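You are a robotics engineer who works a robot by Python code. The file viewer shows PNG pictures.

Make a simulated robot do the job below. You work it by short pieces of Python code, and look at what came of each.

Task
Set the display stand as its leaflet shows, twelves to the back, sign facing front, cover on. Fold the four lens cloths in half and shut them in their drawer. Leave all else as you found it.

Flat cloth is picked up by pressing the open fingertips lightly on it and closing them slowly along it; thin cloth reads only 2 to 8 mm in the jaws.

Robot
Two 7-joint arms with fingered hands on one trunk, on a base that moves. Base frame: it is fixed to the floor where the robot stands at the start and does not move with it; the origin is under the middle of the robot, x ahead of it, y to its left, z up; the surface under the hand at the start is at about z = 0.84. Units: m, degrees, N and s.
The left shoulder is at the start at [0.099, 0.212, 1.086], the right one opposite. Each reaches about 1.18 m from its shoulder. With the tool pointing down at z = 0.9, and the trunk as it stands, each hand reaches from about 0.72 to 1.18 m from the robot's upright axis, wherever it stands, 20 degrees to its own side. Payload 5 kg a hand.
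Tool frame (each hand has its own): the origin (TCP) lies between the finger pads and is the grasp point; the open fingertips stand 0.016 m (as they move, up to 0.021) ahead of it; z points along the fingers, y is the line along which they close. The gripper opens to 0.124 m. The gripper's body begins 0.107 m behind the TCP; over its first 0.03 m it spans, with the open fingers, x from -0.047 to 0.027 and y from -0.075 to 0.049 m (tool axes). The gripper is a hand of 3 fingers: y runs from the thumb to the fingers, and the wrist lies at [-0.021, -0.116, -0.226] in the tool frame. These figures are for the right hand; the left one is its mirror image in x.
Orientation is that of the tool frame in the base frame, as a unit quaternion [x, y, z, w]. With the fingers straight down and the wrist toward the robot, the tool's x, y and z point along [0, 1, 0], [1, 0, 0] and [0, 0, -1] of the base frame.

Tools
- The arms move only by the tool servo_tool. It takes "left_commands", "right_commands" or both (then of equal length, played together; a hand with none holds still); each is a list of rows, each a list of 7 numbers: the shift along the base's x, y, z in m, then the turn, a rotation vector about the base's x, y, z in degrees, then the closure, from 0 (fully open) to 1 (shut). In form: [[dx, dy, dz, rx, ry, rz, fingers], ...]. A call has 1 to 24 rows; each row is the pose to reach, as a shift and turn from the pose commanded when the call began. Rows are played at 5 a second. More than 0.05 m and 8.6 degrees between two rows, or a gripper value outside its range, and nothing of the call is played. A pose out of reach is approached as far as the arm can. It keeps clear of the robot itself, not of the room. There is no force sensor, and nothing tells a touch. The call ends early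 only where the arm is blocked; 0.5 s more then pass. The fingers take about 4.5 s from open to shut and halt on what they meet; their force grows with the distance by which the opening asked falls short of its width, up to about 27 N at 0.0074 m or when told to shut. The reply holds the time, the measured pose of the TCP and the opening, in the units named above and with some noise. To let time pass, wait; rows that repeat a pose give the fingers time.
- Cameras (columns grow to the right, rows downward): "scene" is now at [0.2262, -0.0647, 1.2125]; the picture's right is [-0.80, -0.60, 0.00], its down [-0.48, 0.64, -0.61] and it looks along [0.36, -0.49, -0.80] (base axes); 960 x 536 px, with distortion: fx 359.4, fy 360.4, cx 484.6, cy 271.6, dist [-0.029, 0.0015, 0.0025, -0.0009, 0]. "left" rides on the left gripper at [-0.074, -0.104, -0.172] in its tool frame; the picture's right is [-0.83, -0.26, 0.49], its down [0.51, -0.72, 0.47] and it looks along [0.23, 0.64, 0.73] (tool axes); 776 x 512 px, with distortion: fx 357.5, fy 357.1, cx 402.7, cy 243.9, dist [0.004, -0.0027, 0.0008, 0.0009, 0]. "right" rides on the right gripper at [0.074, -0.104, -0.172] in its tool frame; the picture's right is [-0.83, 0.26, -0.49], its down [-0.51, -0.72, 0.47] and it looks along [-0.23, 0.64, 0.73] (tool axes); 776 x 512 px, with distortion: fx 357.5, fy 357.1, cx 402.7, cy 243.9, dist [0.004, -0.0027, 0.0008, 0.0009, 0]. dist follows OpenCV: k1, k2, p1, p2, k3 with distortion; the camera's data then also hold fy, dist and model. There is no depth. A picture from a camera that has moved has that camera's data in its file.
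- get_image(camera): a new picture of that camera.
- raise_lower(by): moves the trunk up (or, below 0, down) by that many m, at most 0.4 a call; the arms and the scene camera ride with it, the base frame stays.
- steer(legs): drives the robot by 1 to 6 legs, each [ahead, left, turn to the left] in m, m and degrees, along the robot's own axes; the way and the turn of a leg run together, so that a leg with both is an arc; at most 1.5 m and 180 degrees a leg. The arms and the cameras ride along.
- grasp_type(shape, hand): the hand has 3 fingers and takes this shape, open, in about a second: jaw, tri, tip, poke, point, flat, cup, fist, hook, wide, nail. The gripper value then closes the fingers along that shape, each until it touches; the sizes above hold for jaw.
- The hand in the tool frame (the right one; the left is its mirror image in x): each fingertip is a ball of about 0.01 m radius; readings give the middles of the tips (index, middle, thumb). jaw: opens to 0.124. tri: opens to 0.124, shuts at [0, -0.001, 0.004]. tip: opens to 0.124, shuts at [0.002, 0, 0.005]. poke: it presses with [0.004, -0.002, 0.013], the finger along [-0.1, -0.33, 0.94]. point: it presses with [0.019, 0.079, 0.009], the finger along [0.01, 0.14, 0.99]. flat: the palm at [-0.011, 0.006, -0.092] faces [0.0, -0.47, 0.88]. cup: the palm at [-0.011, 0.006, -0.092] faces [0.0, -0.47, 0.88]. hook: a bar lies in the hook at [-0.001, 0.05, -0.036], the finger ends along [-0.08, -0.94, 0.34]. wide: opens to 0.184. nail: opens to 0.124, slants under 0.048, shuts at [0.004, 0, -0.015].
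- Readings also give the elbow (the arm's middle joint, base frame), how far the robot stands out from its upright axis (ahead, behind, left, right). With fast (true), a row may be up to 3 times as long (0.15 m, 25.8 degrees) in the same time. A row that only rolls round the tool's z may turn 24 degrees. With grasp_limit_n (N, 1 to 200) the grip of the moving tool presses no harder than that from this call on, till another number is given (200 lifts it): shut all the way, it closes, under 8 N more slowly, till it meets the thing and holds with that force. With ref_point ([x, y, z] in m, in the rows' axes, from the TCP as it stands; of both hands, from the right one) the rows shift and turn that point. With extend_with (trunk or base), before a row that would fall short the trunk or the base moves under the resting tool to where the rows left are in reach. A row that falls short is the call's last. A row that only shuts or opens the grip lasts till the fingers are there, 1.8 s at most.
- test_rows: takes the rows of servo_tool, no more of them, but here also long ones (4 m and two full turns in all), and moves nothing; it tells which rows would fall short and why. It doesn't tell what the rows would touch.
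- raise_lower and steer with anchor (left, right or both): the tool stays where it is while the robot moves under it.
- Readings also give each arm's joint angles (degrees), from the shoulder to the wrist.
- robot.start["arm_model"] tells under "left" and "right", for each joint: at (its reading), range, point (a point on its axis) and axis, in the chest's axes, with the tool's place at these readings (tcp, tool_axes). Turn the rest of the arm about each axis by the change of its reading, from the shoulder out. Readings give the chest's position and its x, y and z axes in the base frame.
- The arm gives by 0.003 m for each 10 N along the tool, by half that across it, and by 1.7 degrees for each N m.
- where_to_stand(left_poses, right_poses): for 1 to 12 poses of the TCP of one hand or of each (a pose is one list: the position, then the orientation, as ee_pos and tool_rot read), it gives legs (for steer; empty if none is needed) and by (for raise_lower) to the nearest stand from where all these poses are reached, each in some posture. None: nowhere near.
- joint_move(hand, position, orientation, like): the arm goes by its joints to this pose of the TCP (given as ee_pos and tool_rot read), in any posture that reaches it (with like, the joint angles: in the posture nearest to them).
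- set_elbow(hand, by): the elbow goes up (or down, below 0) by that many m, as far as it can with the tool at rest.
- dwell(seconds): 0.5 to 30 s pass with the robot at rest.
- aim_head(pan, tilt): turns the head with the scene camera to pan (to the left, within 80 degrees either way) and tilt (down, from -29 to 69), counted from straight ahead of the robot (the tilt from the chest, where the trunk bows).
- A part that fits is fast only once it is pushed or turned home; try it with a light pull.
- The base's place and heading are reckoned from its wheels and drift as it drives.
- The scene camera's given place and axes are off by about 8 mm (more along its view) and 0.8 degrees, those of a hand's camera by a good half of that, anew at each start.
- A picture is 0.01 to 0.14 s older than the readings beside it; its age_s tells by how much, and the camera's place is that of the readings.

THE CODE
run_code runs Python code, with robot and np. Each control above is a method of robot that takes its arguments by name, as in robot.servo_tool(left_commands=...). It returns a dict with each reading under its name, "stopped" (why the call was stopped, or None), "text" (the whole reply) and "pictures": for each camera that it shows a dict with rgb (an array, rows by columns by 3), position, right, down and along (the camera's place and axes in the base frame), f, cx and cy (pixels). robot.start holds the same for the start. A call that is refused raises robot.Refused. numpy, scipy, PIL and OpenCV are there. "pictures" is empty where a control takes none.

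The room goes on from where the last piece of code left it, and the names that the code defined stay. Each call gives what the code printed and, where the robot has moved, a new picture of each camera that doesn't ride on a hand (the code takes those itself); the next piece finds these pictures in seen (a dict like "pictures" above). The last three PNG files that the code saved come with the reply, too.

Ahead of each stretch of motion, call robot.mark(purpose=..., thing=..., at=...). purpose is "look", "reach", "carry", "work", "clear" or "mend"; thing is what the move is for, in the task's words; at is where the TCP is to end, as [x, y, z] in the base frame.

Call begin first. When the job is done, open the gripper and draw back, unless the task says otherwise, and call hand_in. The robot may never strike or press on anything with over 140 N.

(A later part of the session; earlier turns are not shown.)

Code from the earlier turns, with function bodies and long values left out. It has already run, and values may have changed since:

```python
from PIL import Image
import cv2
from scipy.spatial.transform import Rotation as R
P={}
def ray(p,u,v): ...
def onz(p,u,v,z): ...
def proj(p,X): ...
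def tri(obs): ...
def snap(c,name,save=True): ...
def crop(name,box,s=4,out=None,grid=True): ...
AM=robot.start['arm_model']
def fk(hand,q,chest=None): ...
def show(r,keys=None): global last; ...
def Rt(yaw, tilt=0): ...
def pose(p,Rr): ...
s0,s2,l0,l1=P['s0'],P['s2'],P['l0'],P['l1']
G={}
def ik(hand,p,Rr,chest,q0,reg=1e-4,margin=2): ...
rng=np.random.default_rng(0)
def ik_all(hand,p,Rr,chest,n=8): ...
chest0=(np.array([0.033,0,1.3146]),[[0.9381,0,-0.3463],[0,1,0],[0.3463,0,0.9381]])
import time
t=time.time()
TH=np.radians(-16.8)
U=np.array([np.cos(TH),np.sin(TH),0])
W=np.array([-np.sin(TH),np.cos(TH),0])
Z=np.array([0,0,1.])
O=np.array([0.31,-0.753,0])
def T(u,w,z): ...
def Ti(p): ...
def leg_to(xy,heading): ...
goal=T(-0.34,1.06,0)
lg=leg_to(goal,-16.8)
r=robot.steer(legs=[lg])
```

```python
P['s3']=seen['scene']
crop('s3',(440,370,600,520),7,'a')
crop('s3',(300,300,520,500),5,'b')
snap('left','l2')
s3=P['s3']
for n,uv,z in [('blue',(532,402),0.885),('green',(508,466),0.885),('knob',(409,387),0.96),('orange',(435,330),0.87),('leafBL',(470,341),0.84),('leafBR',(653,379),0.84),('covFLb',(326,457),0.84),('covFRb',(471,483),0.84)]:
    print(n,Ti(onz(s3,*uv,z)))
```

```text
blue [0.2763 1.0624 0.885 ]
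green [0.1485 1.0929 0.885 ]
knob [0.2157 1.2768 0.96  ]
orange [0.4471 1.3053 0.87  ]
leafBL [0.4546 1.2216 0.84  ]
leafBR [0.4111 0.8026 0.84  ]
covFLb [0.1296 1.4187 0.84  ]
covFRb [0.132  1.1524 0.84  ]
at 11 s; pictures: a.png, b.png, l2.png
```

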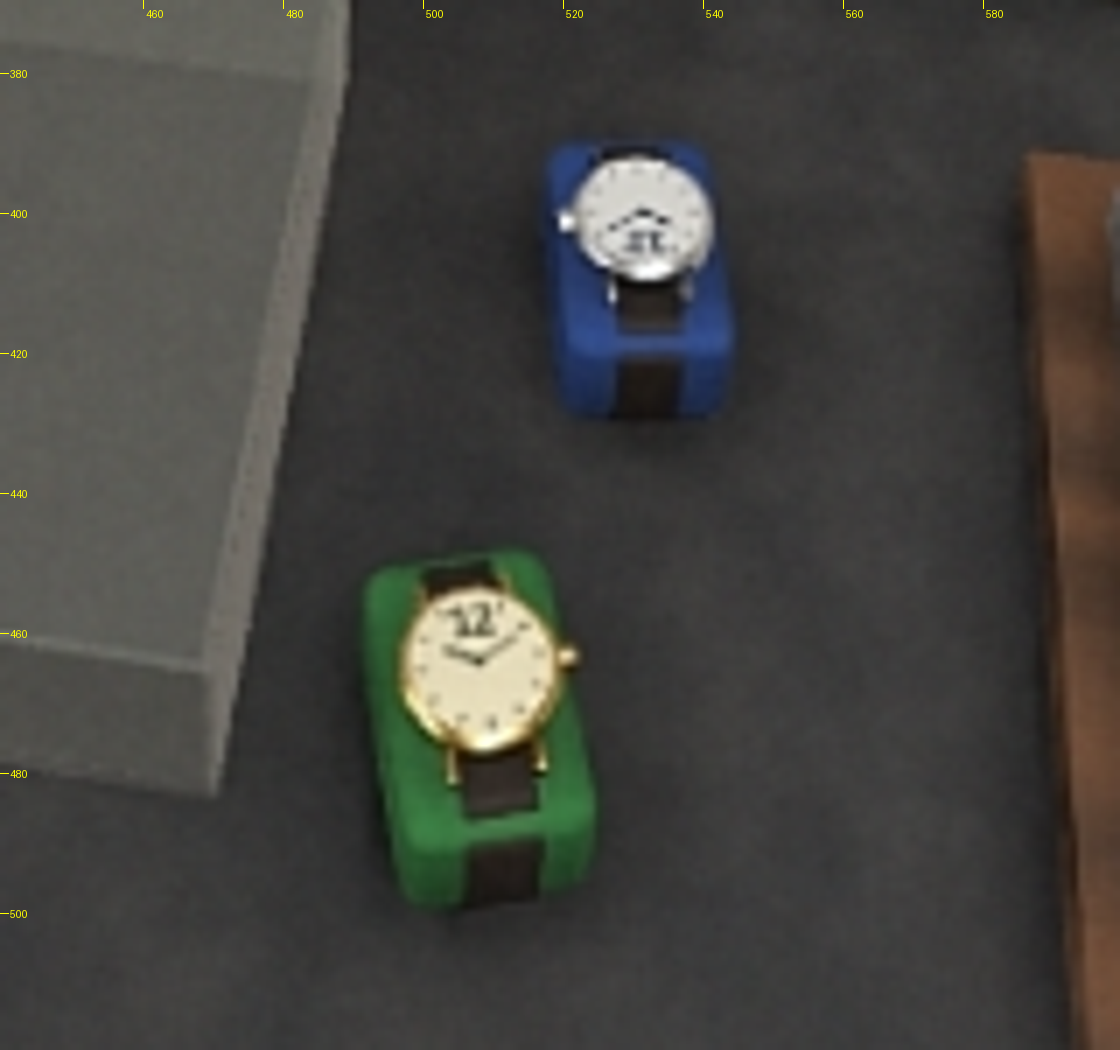

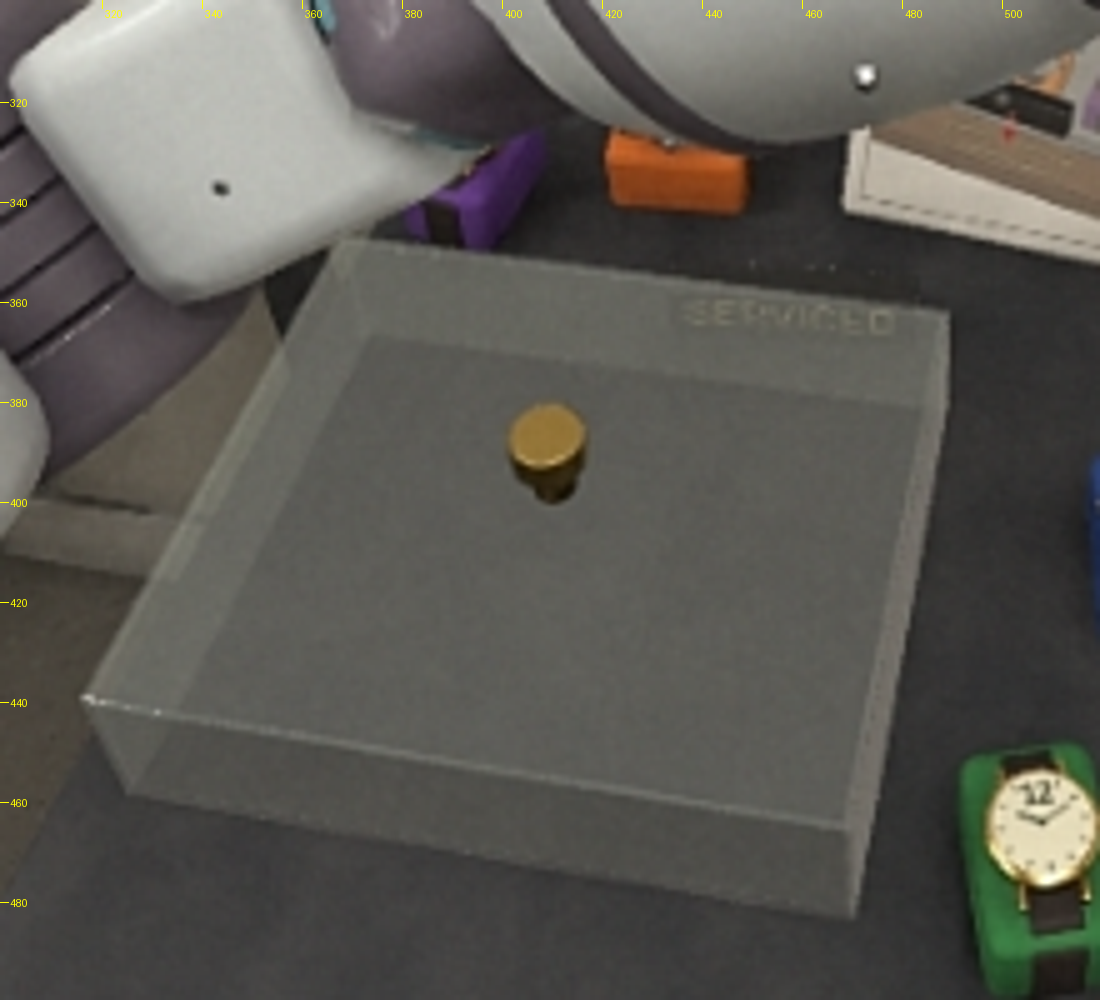

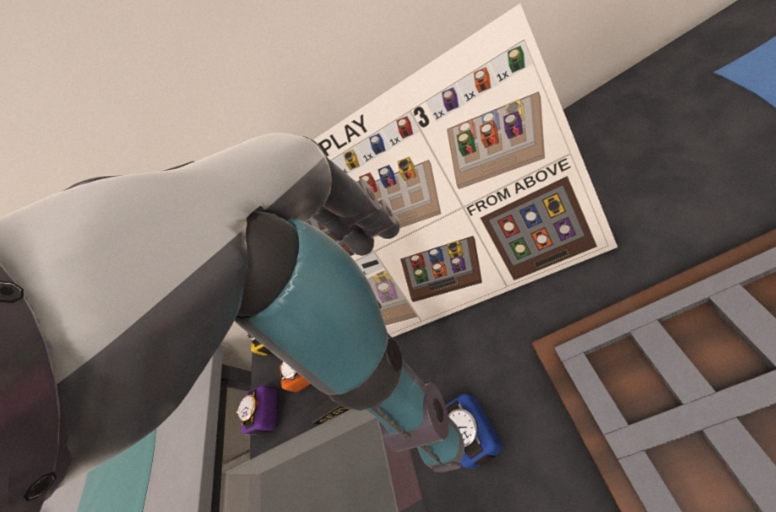

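```python
from scipy.spatial.transform import Slerp
from scipy.ndimage import gaussian_filter1d
HD=np.degrees(TH)
def RT(yaw,tilt=0,side=0):
    # yaw relative to the table's "back" direction
    return Rt(HD+yaw,tilt)*R.from_euler('y',side,degrees=True)
cmd={};grip={'left':0.0,'right':0.0}
def sync(r,hands=('left','right')):
    for h in hands: cmd[h]=(np.array(r[h+'_ee_pos']),R.from_quat(r[h+'_tool_rot']))
sync(last)
def chest(): return (np.array(last['chest position']),last['chest axes'])
def dense(hand,wps,v=0.045,w=7.8,smooth=0.8):
    # wps: list of dict(p,R,g,v); returns poses sampled each 0.05 row
    p0,R0=cmd[hand];g0=grip[hand];ps=[p0];qs=[R0.as_quat()];gs=[g0]
    for wp in wps:
        p1=np.array(wp.get('p',p0),float);R1=wp.get('R',R0);g1=wp.get('g',g0)
        d=max(np.linalg.norm(p1-p0)/wp.get('v',v),np.degrees((R1*R0.inv()).magnitude())/wp.get('w',w),abs(g1-g0)/0.06 if wp.get('gt',False) else 0,wp.get('n',0),0.05)
        n=int(np.ceil(d*20));sl=Slerp([0,1],R.concatenate([R0,R1]))
        for t in np.arange(1,n+1)/n:
            ps.append(p0+(p1-p0)*t);q=sl(t).as_quat()
            if q@qs[-1]<0:q=-q
            qs.append(q);gs.append(g0+(g1-g0)*t)
        p0,R0,g0=p1,R1,g1
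    X=np.c_[np.array(ps),np.array(qs),np.array(gs)]
    if smooth>0:
        k=int(smooth*20);X=np.r_[np.repeat(X[:1],k,0),X,np.repeat(X[-1:],k,0)]
        ker=np.hanning(2*k+3)[1:-1];ker/=ker.sum()
        Xp=np.r_[np.repeat(X[:1],k,0),X,np.repeat(X[-1:],k,0)]
        X=np.stack([np.convolve(Xp[:,i],ker,'valid') for i in range(8)],1)
        X[-1]=Xp[-1]
    return X
def sample(X,n=None):
    if n is None: n=max(1,int(np.ceil((len(X)-1)/20)))
    t=np.linspace(0,len(X)-1,n+1)[1:]
    Y=np.stack([np.interp(t,np.arange(len(X)),X[:,i]) for i in range(8)],1)
    return [(y[:3],R.from_quat(y[3:7]),float(np.clip(y[7],0,1))) for y in Y]
def rows_of(hand,poses):
    p0,R0=cmd[hand]
    return [[float(x) for x in np.r_[p-p0,(Rr*R0.inv()).as_rotvec(degrees=True),g]] for p,Rr,g in poses]
def plan(left=None,right=None,**kw):
    D={h:dense(h,w,**kw) for h,w in (('left',left),('right',right)) if w}
    n=max(int(np.ceil((len(X)-1)/20)) for X in D.values())
    return {h:sample(X,n) for h,X in D.items()}
def test(pl):
    n=len(next(iter(pl.values())));idx=sorted(set(np.linspace(0,n-1,min(n,24)).round().astype(int)))
    r=robot.test_rows(**{h+'_commands':rows_of(h,[ps[i] for i in idx]) for h,ps in pl.items()});print(n,'rows:',r['text']);return r
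def play(pl,quiet=False,**kw):
    global last
    n=len(next(iter(pl.values())));k=int(np.ceil(n/24));cuts=np.linspace(0,n,k+1).round().astype(int)
    for a,b in zip(cuts[:-1],cuts[1:]):
        r=robot.servo_tool(**{h+'_commands':rows_of(h,ps[a:b]) for h,ps in pl.items()},**kw);last=r
        for h,ps in pl.items(): cmd[h]=(ps[b-1][0],ps[b-1][1]);grip[h]=ps[b-1][2]
        err={h:np.linalg.norm(cmd[h][0]-r[h+'_ee_pos']) for h in pl}
        if r['stopped'] or 'short' in r['text']:
            print('!!',r['text']);sync(r,list(pl));return r
    if not quiet:
        for h in pl: st(h)
    return r
def st(h):
    r=last;Rm=R.from_quat(r[h+'_tool_rot']);y=Rm.as_matrix()[:,1]
    print(h,'t',r['t'],'T',Ti(r[h+'_ee_pos']),'cmd',Ti(cmd[h][0]),'yaw %.1f'%(np.degrees(np.arctan2(y[1],y[0]))-HD),'rot err %.1f'%np.degrees((Rm*cmd[h][1].inv()).magnitude()),'gap',r[h+'_finger_gap'],'q',r[h+'_joint angles'],'elb',Ti(r[h+'_elbow']))
CAMT={}
for h,nm in (('left','l0'),('right','r0')):
    Rr=R.from_quat(robot.start[h+'_tool_rot']);p=P[nm]
    CAMT[h]={'position':Rr.inv().apply(p['position']-robot.start[h+'_ee_pos']),**{k:Rr.inv().apply(p[k]) for k in ('right','down','along')}}
def vcam(h,p,Rr):
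    c=dict(P['l0']);c['position']=p+Rr.apply(CAMT[h]['position'])
    for k in ('right','down','along'): c[k]=Rr.apply(CAMT[h][k])
    return c
pts={'purple':T(.437,1.41,.885),'orange':T(.465,1.31,.885),'yellow':T(.573,1.40,.885),'red':T(.594,1.32,.885),'sign':T(.36,1.22,.86)}
for (u,w,z,y) in [(0.48,1.48,1.02,0),(0.52,1.46,1.0,0),(0.5,1.46,1.0,30),(0.54,1.42,1.0,60)]:
    c=vcam('left',T(u,w,z),RT(y));print((u,w,z,y),Ti(c['position']),{k:proj(c,v)[0].round().tolist() for k,v in pts.items()})
    test(plan(left=[dict(p=T(0.34,1.3,1.12),R=RT(y/2)),dict(p=T(u,w,z),R=RT(y))]))
```

```text
(0.48, 1.48, 1.02, 0) [0.3751 1.4061 1.1907] {'purple': [581.0, 382.0], 'orange': [689.0, 287.0], 'yellow': [509.0, 243.0], 'red': [574.0, 185.0], 'sign': [1006.0, 382.0]}
15 rows: every row is in reach
left fingertips at the last pose, as now bent (base frame): [[1.263, 0.496, 1.016], [1.271, 0.52, 1.015], [1.129, 0.546, 1.018]]
(0.52, 1.46, 1.0, 0) [0.4151 1.3861 1.1707] {'purple': [584.0, 450.0], 'orange': [710.0, 342.0], 'yellow': [503.0, 276.0], 'red': [576.0, 212.0], 'sign': [1095.0, 477.0]}
15 rows: every row is in reach
left fingertips at the last pose, as now bent (base frame): [[1.296, 0.465, 0.996], [1.304, 0.489, 0.995], [1.161, 0.515, 0.998]]
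(0.5, 1.46, 1.0, 30) [0.4461 1.3436 1.1707] {'purple': [526.0, 466.0], 'orange': [713.0, 452.0], 'yellow': [545.0, 278.0], 'red': [661.0, 249.0], 'sign': [1037.0, 802.0]}
15 rows: every row is in reach
left fingertips at the last pose, as now bent (base frame): [[1.282, 0.508, 0.996], [1.278, 0.532, 0.995], [1.141, 0.484, 0.998]]
(0.54, 1.42, 1.0, 60) [0.5515 1.2923 1.1707] {'purple': [400.0, 483.0], 'orange': [536.0, 581.0], 'yellow': [509.0, 342.0], 'red': [631.0, 384.0], 'sign': [595.0, 968.0]}
15 rows: every row is in reach
left fingertips at the last pose, as now bent (base frame): [[1.296, 0.493, 0.996], [1.28, 0.511, 0.995], [1.186, 0.401, 0.998]]
at 11 s; pictures: scene
```

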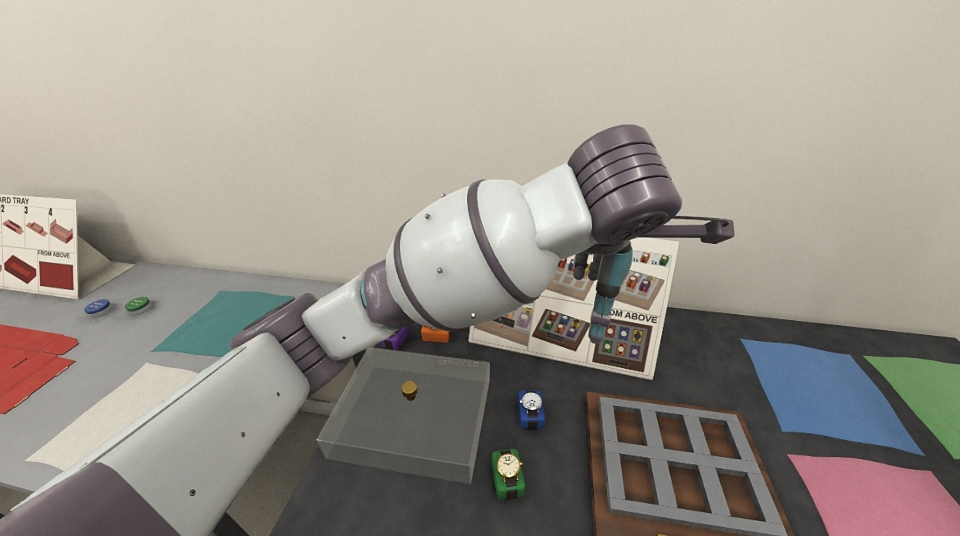

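```python
robot.mark(purpose='reach',thing='watches for the back row',at=T(0.52,1.45,1.0).tolist())
r=play(plan(left=[dict(p=T(0.34,1.3,1.12),R=RT(0)),dict(p=T(0.52,1.45,1.0),R=RT(0),g=0.3)]))
snap('left','l3')
crop('l3',(440,140,776,512),3,'a')
```

```text
left t 14.2 T [0.52   1.4503 0.9998] cmd [0.52 1.45 1.  ] yaw 0.1 rot err 0.3 gap 0.085 q [82.4, 51.7, -57.1, 83.6, 55.2, -65.1, 28.5] elb [-0.0048  1.6313  1.175 ]
at 14 s; pictures: scene, l3.png, a.png
```

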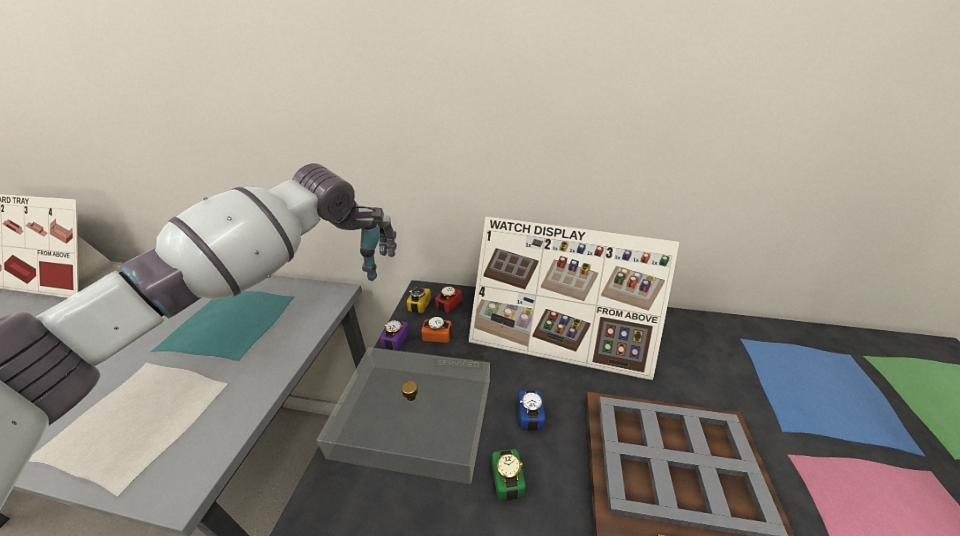

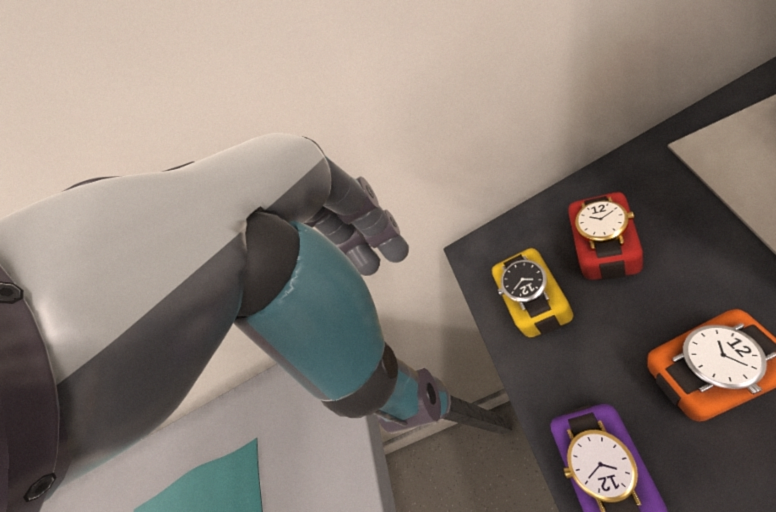

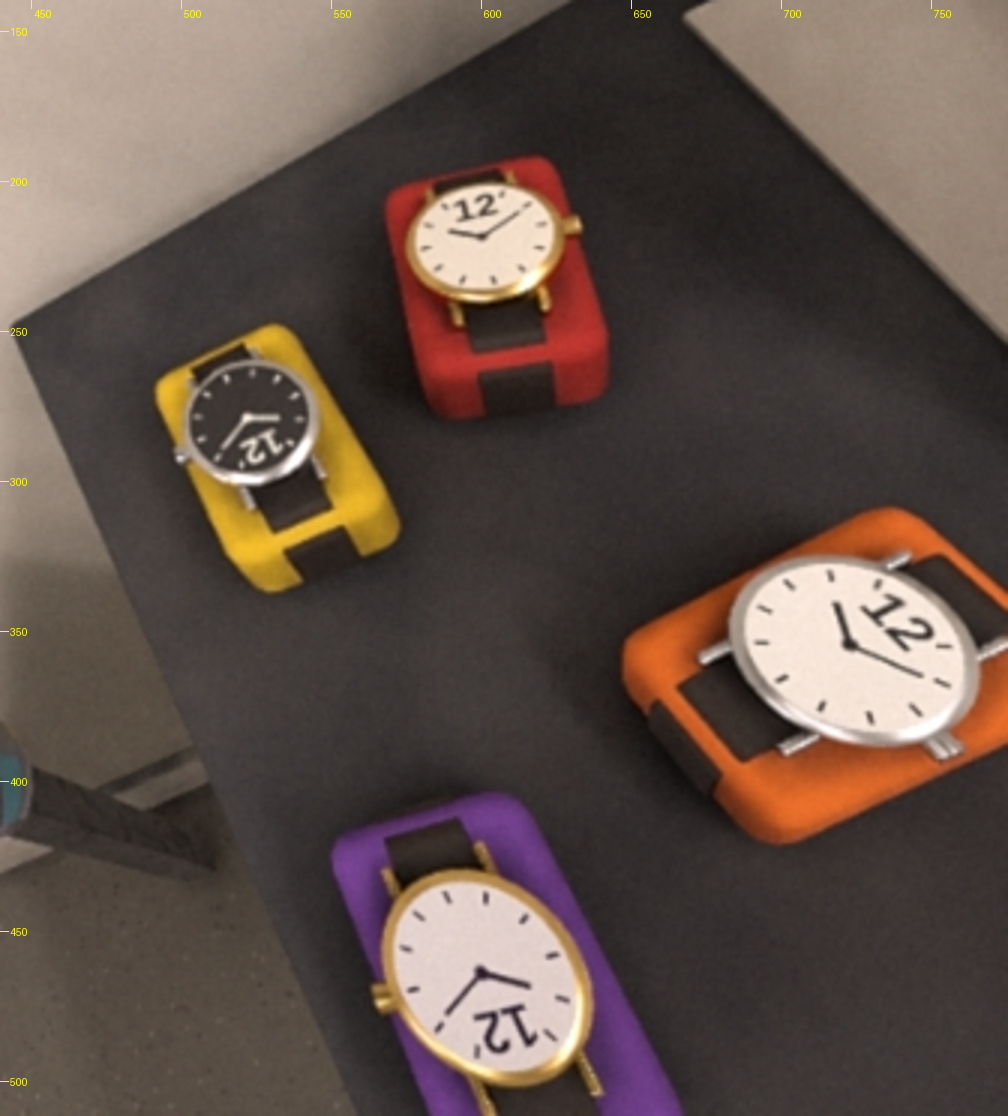

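```python
from PIL import ImageDraw
P['s4']=seen['scene']
def ortho(p,u0,u1,w0,w1,z,res=0.00025,step=0.02,lines=False):
    if isinstance(p,str):p=P[p]
    us=np.arange(u1,u0,-res);ws=np.arange(w1,w0,-res)
    UU,WW=np.meshgrid(us,ws,indexing='ij')
    X=O+UU[...,None]*U+WW[...,None]*W+z*Z-np.array(p['position'])
    x=X@p['right'];y=X@p['down'];d=X@p['along'];d=np.where(d>1e-3,d,1e-3);x/=d;y/=d
    k1,k2,p1,p2,k3=p['dist'];r2=x*x+y*y;f=1+k1*r2+k2*r2*r2
    mx=(x*f+2*p1*x*y+p2*(r2+2*x*x))*p['f']+p['cx'];my=(y*f+p1*(r2+2*y*y)+2*p2*x*y)*p['fy']+p['cy']
    mx[r2>4]=-10
    im=Image.fromarray(cv2.remap(p['rgb'],mx.astype('f4'),my.astype('f4'),cv2.INTER_CUBIC))
    if step:
        d=ImageDraw.Draw(im,'RGBA')
        for u in np.arange(np.ceil(u0/step)*step,u1,step):
            Y=(u1-u)/res;d.line([(0,Y),(im.width if lines else 10,Y)],fill=(0,255,255,110 if lines else 255));d.text((12,Y-10),'%.2f'%u,fill='yellow')
        for w in np.arange(np.ceil(w0/step)*step,w1,step):
            X_=(w1-w)/res;d.line([(X_,0),(X_,im.height if lines else 10)],fill=(0,255,255,110 if lines else 255));d.text((X_+2,12),'%.2f'%w,fill='yellow')
    return im
def hcat(ims,name):
    w=sum(i.width for i in ims);h=max(i.height for i in ims);o=Image.new('RGB',(w,h));x=0
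    for i in ims:o.paste(i,(x,0));x+=i.width
    o.save(name+'.png')
crop('s4',(370,270,500,380),8,'a')
hcat([ortho('l3',0.38,0.66,1.24,1.46,0.878,0.0003,lines=True),ortho('s4',0.38,0.66,1.24,1.46,0.878,0.0003,lines=True)],'b')
hcat([ortho('l1',0.04,0.36,0.64,0.99,0.873,0.0004,lines=True),ortho('s4',0.04,0.36,0.64,0.99,0.873,0.0004,lines=True)],'c')
```

```text
at 14 s; pictures: a.png, b.png, c.png
```

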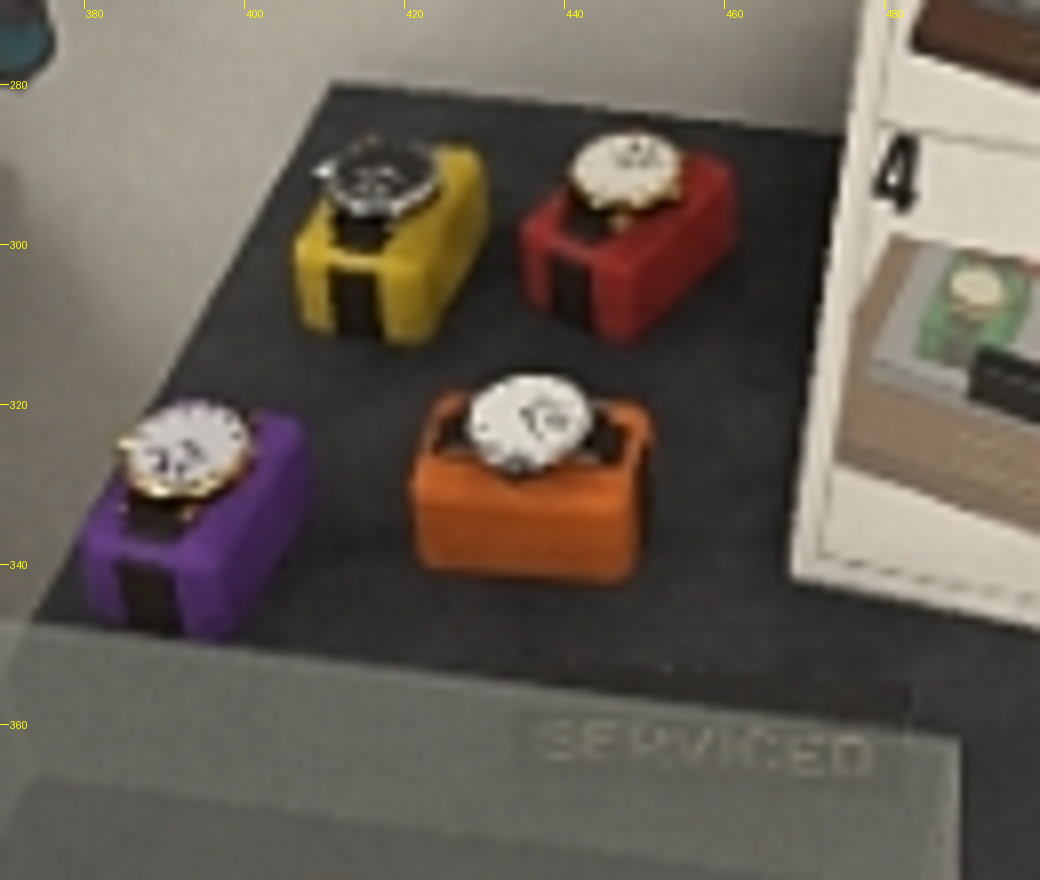

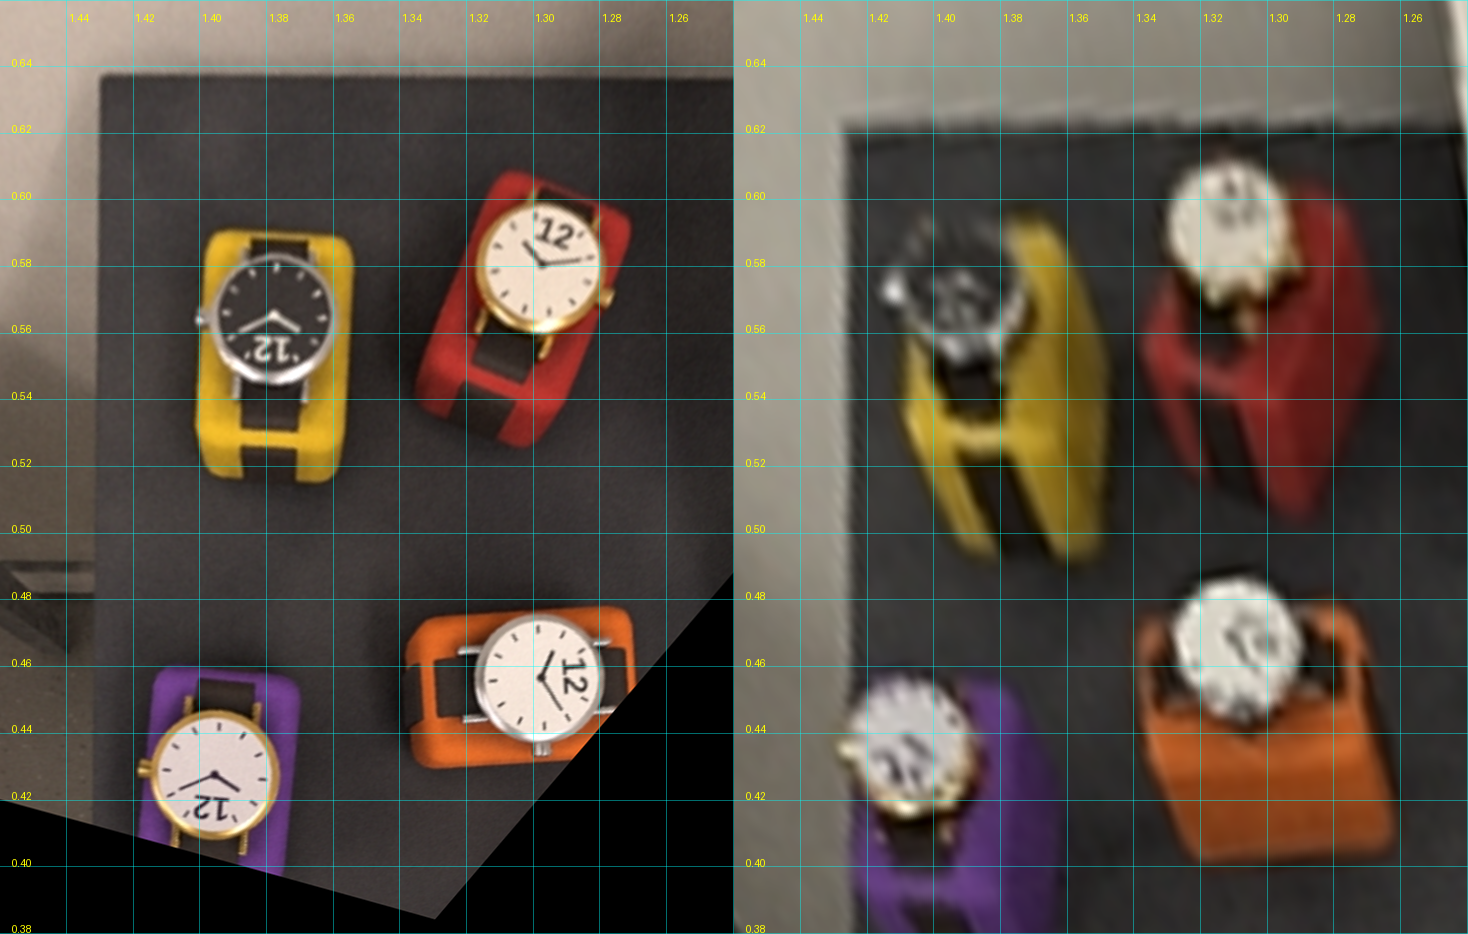

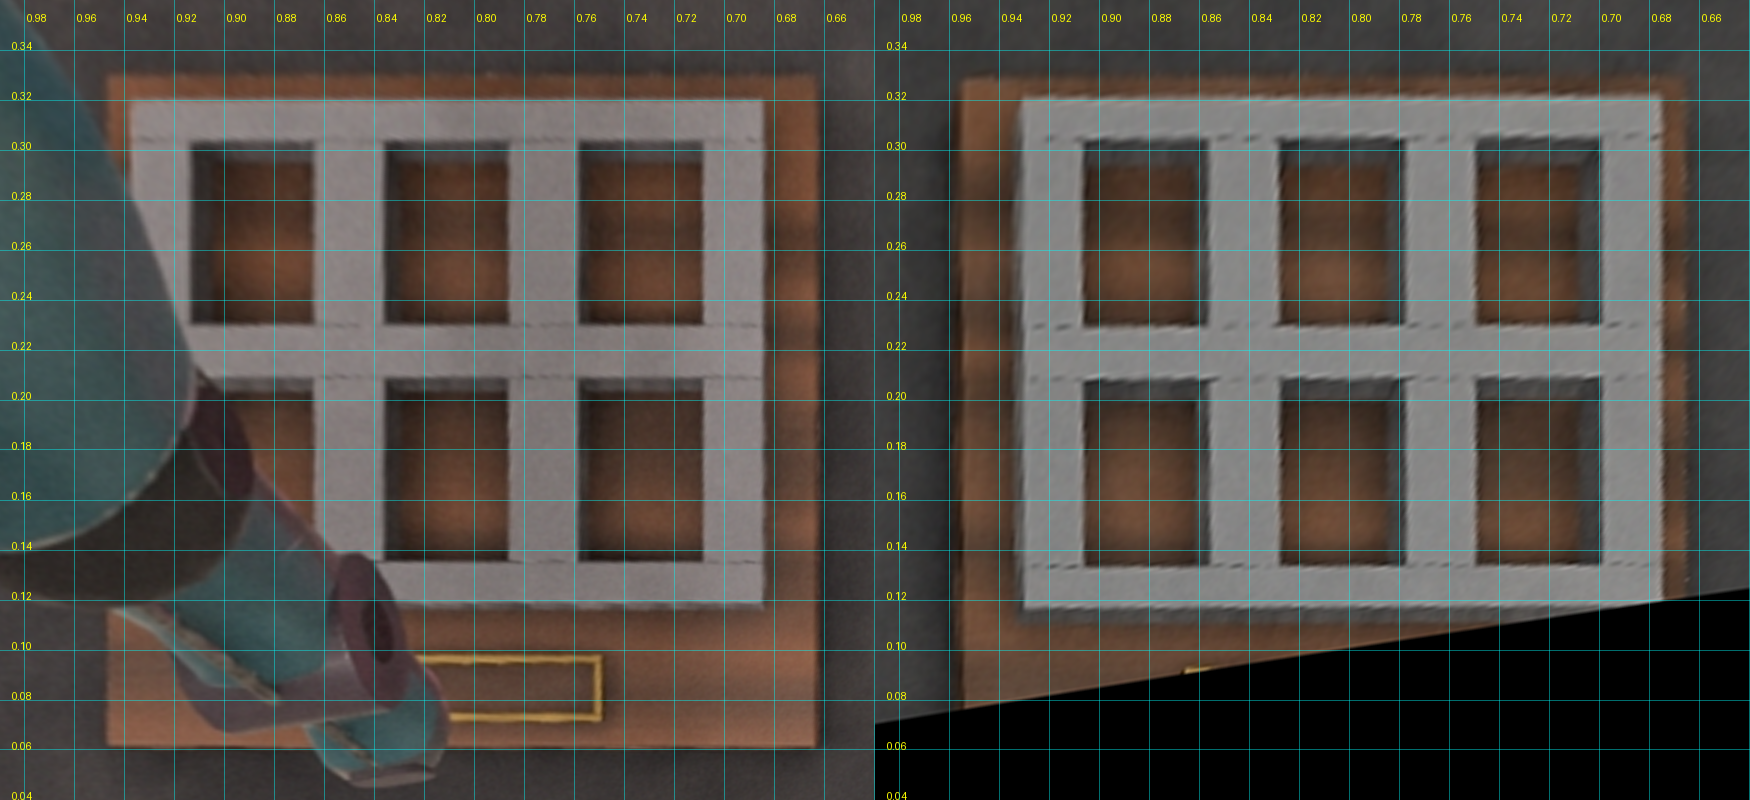

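```python
l3,s4,s1,l2=P['l3'],P['s4'],P['s1'],P['l2']
for n,a,b in [('yellow',(522.2,278.5),(417.4,291.8)),('red',(600.5,218.2),(447.9,290.9)),('orange',(722.8,353.8),(435.8,322.1)),('purple',(599.8,463.5),(392.9,325.5)),('tabcorner',(444,247),(410.3,279.8))]:
    X,e=tri([(l3,*a),(s4,*b)]);print(n,Ti(X),e)
for n,o in [('leafTL',[(s4,486,217),(s1,546.5,307.5),(l1,195,129)]),('leafTR',[(s4,679,241),(s1,726,334.5),(l1,377,28),(l2,520,4)]),('leafBR',[(s4,653,379),(l1,450,216.5),(l2,618,247)]),('leafBL',[(s4,468,341),(s1,512.5,418.5)]),('knob',[(s4,409,387),(s1,431,410)])]:
    X,e=tri(o);print(n,Ti(X),e)
def tseq(h,seq):
    ps=[];pp,RR=cmd[h]
    for (u,w,z,y) in seq: ps.append((T(u,w,z),RT(y),0.4))
    r=robot.test_rows(**{h+'_commands':rows_of(h,ps)});return r['text'].split('\nleft fingertips')[0].split('\nright fingertips')[0]
def carry(a,b,ya,yb,n=6):
    s=[(a[0],a[1],0.95,ya),(a[0],a[1],0.87,ya),(a[0],a[1],0.99,ya)]
    mid=np.array([0.28,1.2])
    for t in np.linspace(0,1,n+1)[1:]:
        p=(1-t)**2*np.array(a)+2*t*(1-t)*mid+t*t*np.array(b);s.append((p[0],p[1],0.99,ya+(yb-ya)*t))
    return s+[(b[0],b[1],0.888,yb)]
PK={'red':(.268,.882),'blue':(.268,.803),'yellow':(.268,.725),'green':(.172,.882),'orange':(.172,.803),'purple':(.172,.725)}
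WT={'red':(.57,1.30),'yellow':(.557,1.378),'orange':(.452,1.30),'purple':(.425,1.393),'blue':(.272,1.06),'green':(.146,1.09)}
for n,ya,yb in [('red',-22,0),('red',68,90),('red',-112,-90),('yellow',-2,-180),('yellow',-2,180),('yellow',88,-90),('yellow',-92,90),('blue',83,-90),('blue',-97,90),('blue',-7,-180),('orange',4,90),('orange',-86,0),('purple',86,-90),('purple',-4,-180),('green',-84,-90),('green',6,0)]:
    print(n,ya,yb,':',tseq('left',carry(WT[n],PK[n],ya,yb)))
```

```text
yellow [0.5543 1.3801 0.8955] [[-1.5, 3.9], [1.1, -0.6]]
red [0.5693 1.3032 0.8964] [[-0.3, 1.8], [0.4, -0.4]]
orange [0.4543 1.3025 0.8908] [[-1.1, 2.8], [0.7, -0.4]]
purple [0.426  1.3978 0.8901] [[-3.0, 4.3], [1.3, -0.2]]
tabcorner [0.6451 1.4345 0.8632] [[-1.5, 4.4], [1.5, -0.9]]
leafTL [0.5913 1.2101 1.1073] [[-1.6, -0.1], [3.3, 2.4], [-5.0, -0.2]]
leafTR [0.5328 0.7956 1.113 ] [[1.4, 2.6], [4.7, 3.7], [-6.8, -2.1], [-7.0, -1.1]]
leafBR [0.3952 0.8066 0.8556] [[1.8, 1.1], [-0.3, 0.1], [-3.5, -0.2]]
leafBL [0.4336 1.2218 0.8617] [[0.0, -0.1], [-0.1, 0.1]]
knob [0.226  1.2838 0.9439] [[-0.5, 0.6], [0.5, -0.3]]
red -22 0 : every row is in reach
red 68 90 : every row is in reach
red -112 -90 : left hand would fall short: row 1, 2, 3 (row 1: the arm is stretched; short by 0.018 m and 12.0 degrees; another posture of the arm reaches the last pose; with extend_with the robot looks for a place from which the rows are in reach)
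yellow -2 -180 : left hand would fall short: row 9, 10 (row 9: joint 2, 7 at its end (1 is at the shoulder); short by 0.038 m and 83.0 degrees; the last pose is in reach with the trunk moved by -0.05 m; with extend_with the robot looks for a place from which the rows are in reach)
yellow -2 180 : left hand would fall short: row 8, 9, 10 (row 8: joint 3, 7 at its end (1 is at the shoulder); short by 0.136 m and 31.0 degrees; the last pose is in reach with the trunk moved by -0.05 m; with extend_with the robot looks for a place from which the rows are in reach)
yellow 88 -90 : every row is in reach
yellow -92 90 : left hand would fall short: row 2, 9, 10 (row 2: the arm is stretched; short by 0.031 m and 0.0 degrees; no clear posture reaches the last pose from here; it does with the base 0.0 m ahead and -0.1 to the left; it does with the tool turned by [-14.0, 4.0, 0.0] degrees about the base axes; with extend_with the robot looks for a place from which the rows are in reach)
blue 83 -90 : every row is in reach
blue -97 90 : every row is in reach
blue -7 -180 : left hand would fall short: row 9, 10 (row 9: joint 2, 7 at its end (1 is at the shoulder); short by 0.028 m and 77.0 degrees; another posture of the arm reaches the last pose; with extend_with the robot looks for a place from which the rows are in reach)
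orange 4 90 : left hand would fall short: row 9, 10 (row 9: joint 2, 7 at its end (1 is at the shoulder); short by 0.029 m and 3.0 degrees; another posture of the arm reaches the last pose; with extend_with the robot looks for a place from which the rows are in reach)
orange -86 0 : every row is in reach
purple 86 -90 : every row is in reach
purple -4 -180 : left hand would fall short: row 9, 10 (row 9: joint 2, 7 at its end (1 is at the shoulder); short by 0.047 m and 98.0 degrees; another posture of the arm reaches the last pose; with extend_with the robot looks for a place from which the rows are in reach)
green -84 -90 : every row is in reach
green 6 0 : every row is in reach
at 14 s; pictures: scene
```

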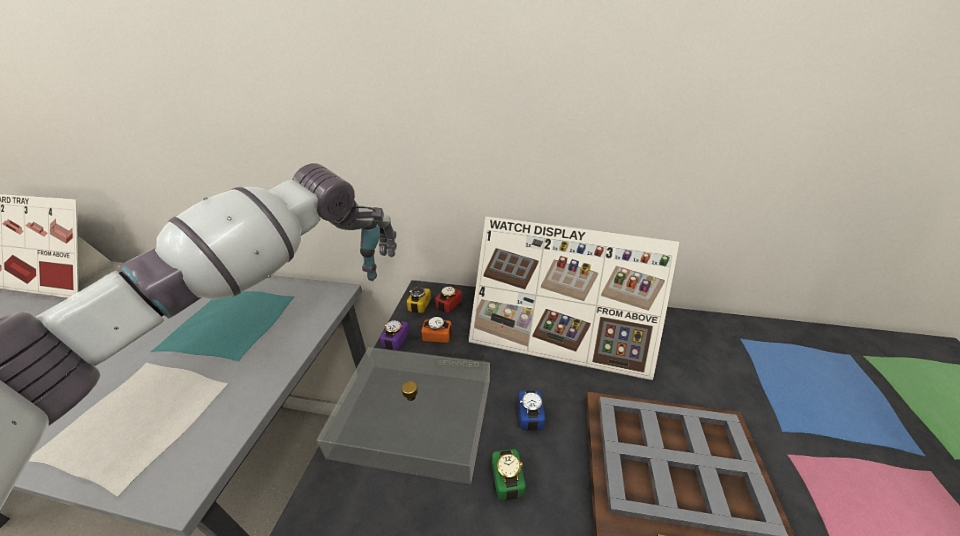

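```python
RD={'l0':robot.start,'r0':robot.start,'s0':robot.start,'l3':last,'s4':last}
def tips(r,h):
    return np.array(r[h+'_ee_pos'])+R.from_quat(r[h+'_tool_rot']).apply(np.array(r[h+'_fingertips']))
def circ(p,X,rad):
    d=X-p['position'];n=np.linalg.norm(d);d/=n;a=np.cross(d,[0.1,0.2,1]);a/=np.linalg.norm(a);b=np.cross(d,a)
    t=np.linspace(0,2*np.pi,40)[:,None]
    return proj(p,X+rad*(np.cos(t)*a+np.sin(t)*b))
def over(p,box,s,polys=(),dots=()):
    if isinstance(p,str):p=P[p]
    im=Image.fromarray(p['rgb']).crop(box).resize(((box[2]-box[0])*s,(box[3]-box[1])*s),Image.BICUBIC);d=ImageDraw.Draw(im)
    f=lambda q:((q[0]-box[0]+.5)*s,(q[1]-box[1]+.5)*s)
    for pl in polys: d.line([f(q) for q in pl],fill=(0,255,0))
    for q in dots:
        x,y=f(q);d.line([(x-4,y),(x+4,y)],fill=(255,0,255));d.line([(x,y-4),(x,y+4)],fill=(255,0,255))
    stp=10 if s>=6 else 20 if s>=3 else 50
    for x in range((box[0]//stp+1)*stp,box[2],stp):
        X=(x-box[0]+.5)*s; d.line([(X,0),(X,8)],fill='yellow'); d.text((X+2,8),str(x),fill='yellow')
    for y in range((box[1]//stp+1)*stp,box[3],stp):
        Y=(y-box[1]+.5)*s; d.line([(0,Y),(8,Y)],fill='yellow'); d.text((10,Y-5),str(y),fill='yellow')
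    return im
def tipov(n,h,box,s,p=None):
    p=p or P[n];tp=tips(RD[n],h);return over(p,box,s,[circ(p,X,0.01) for X in tp],proj(p,tp))
hcat([tipov('l3','left',(320,180,430,290),6),tipov('l3','left',(370,350,480,460),6)],'a')
hcat([tipov('l0','left',(320,170,430,280),6),tipov('l0','left',(380,380,490,490),6)],'b')
hcat([tipov('s0','left',(110,200,260,310),5),tipov('s0','right',(480,10,600,90),5),tipov('s4','left',(350,220,410,290),7)],'c')
```

```text
at 14 s; pictures: a.png, b.png, c.png
```

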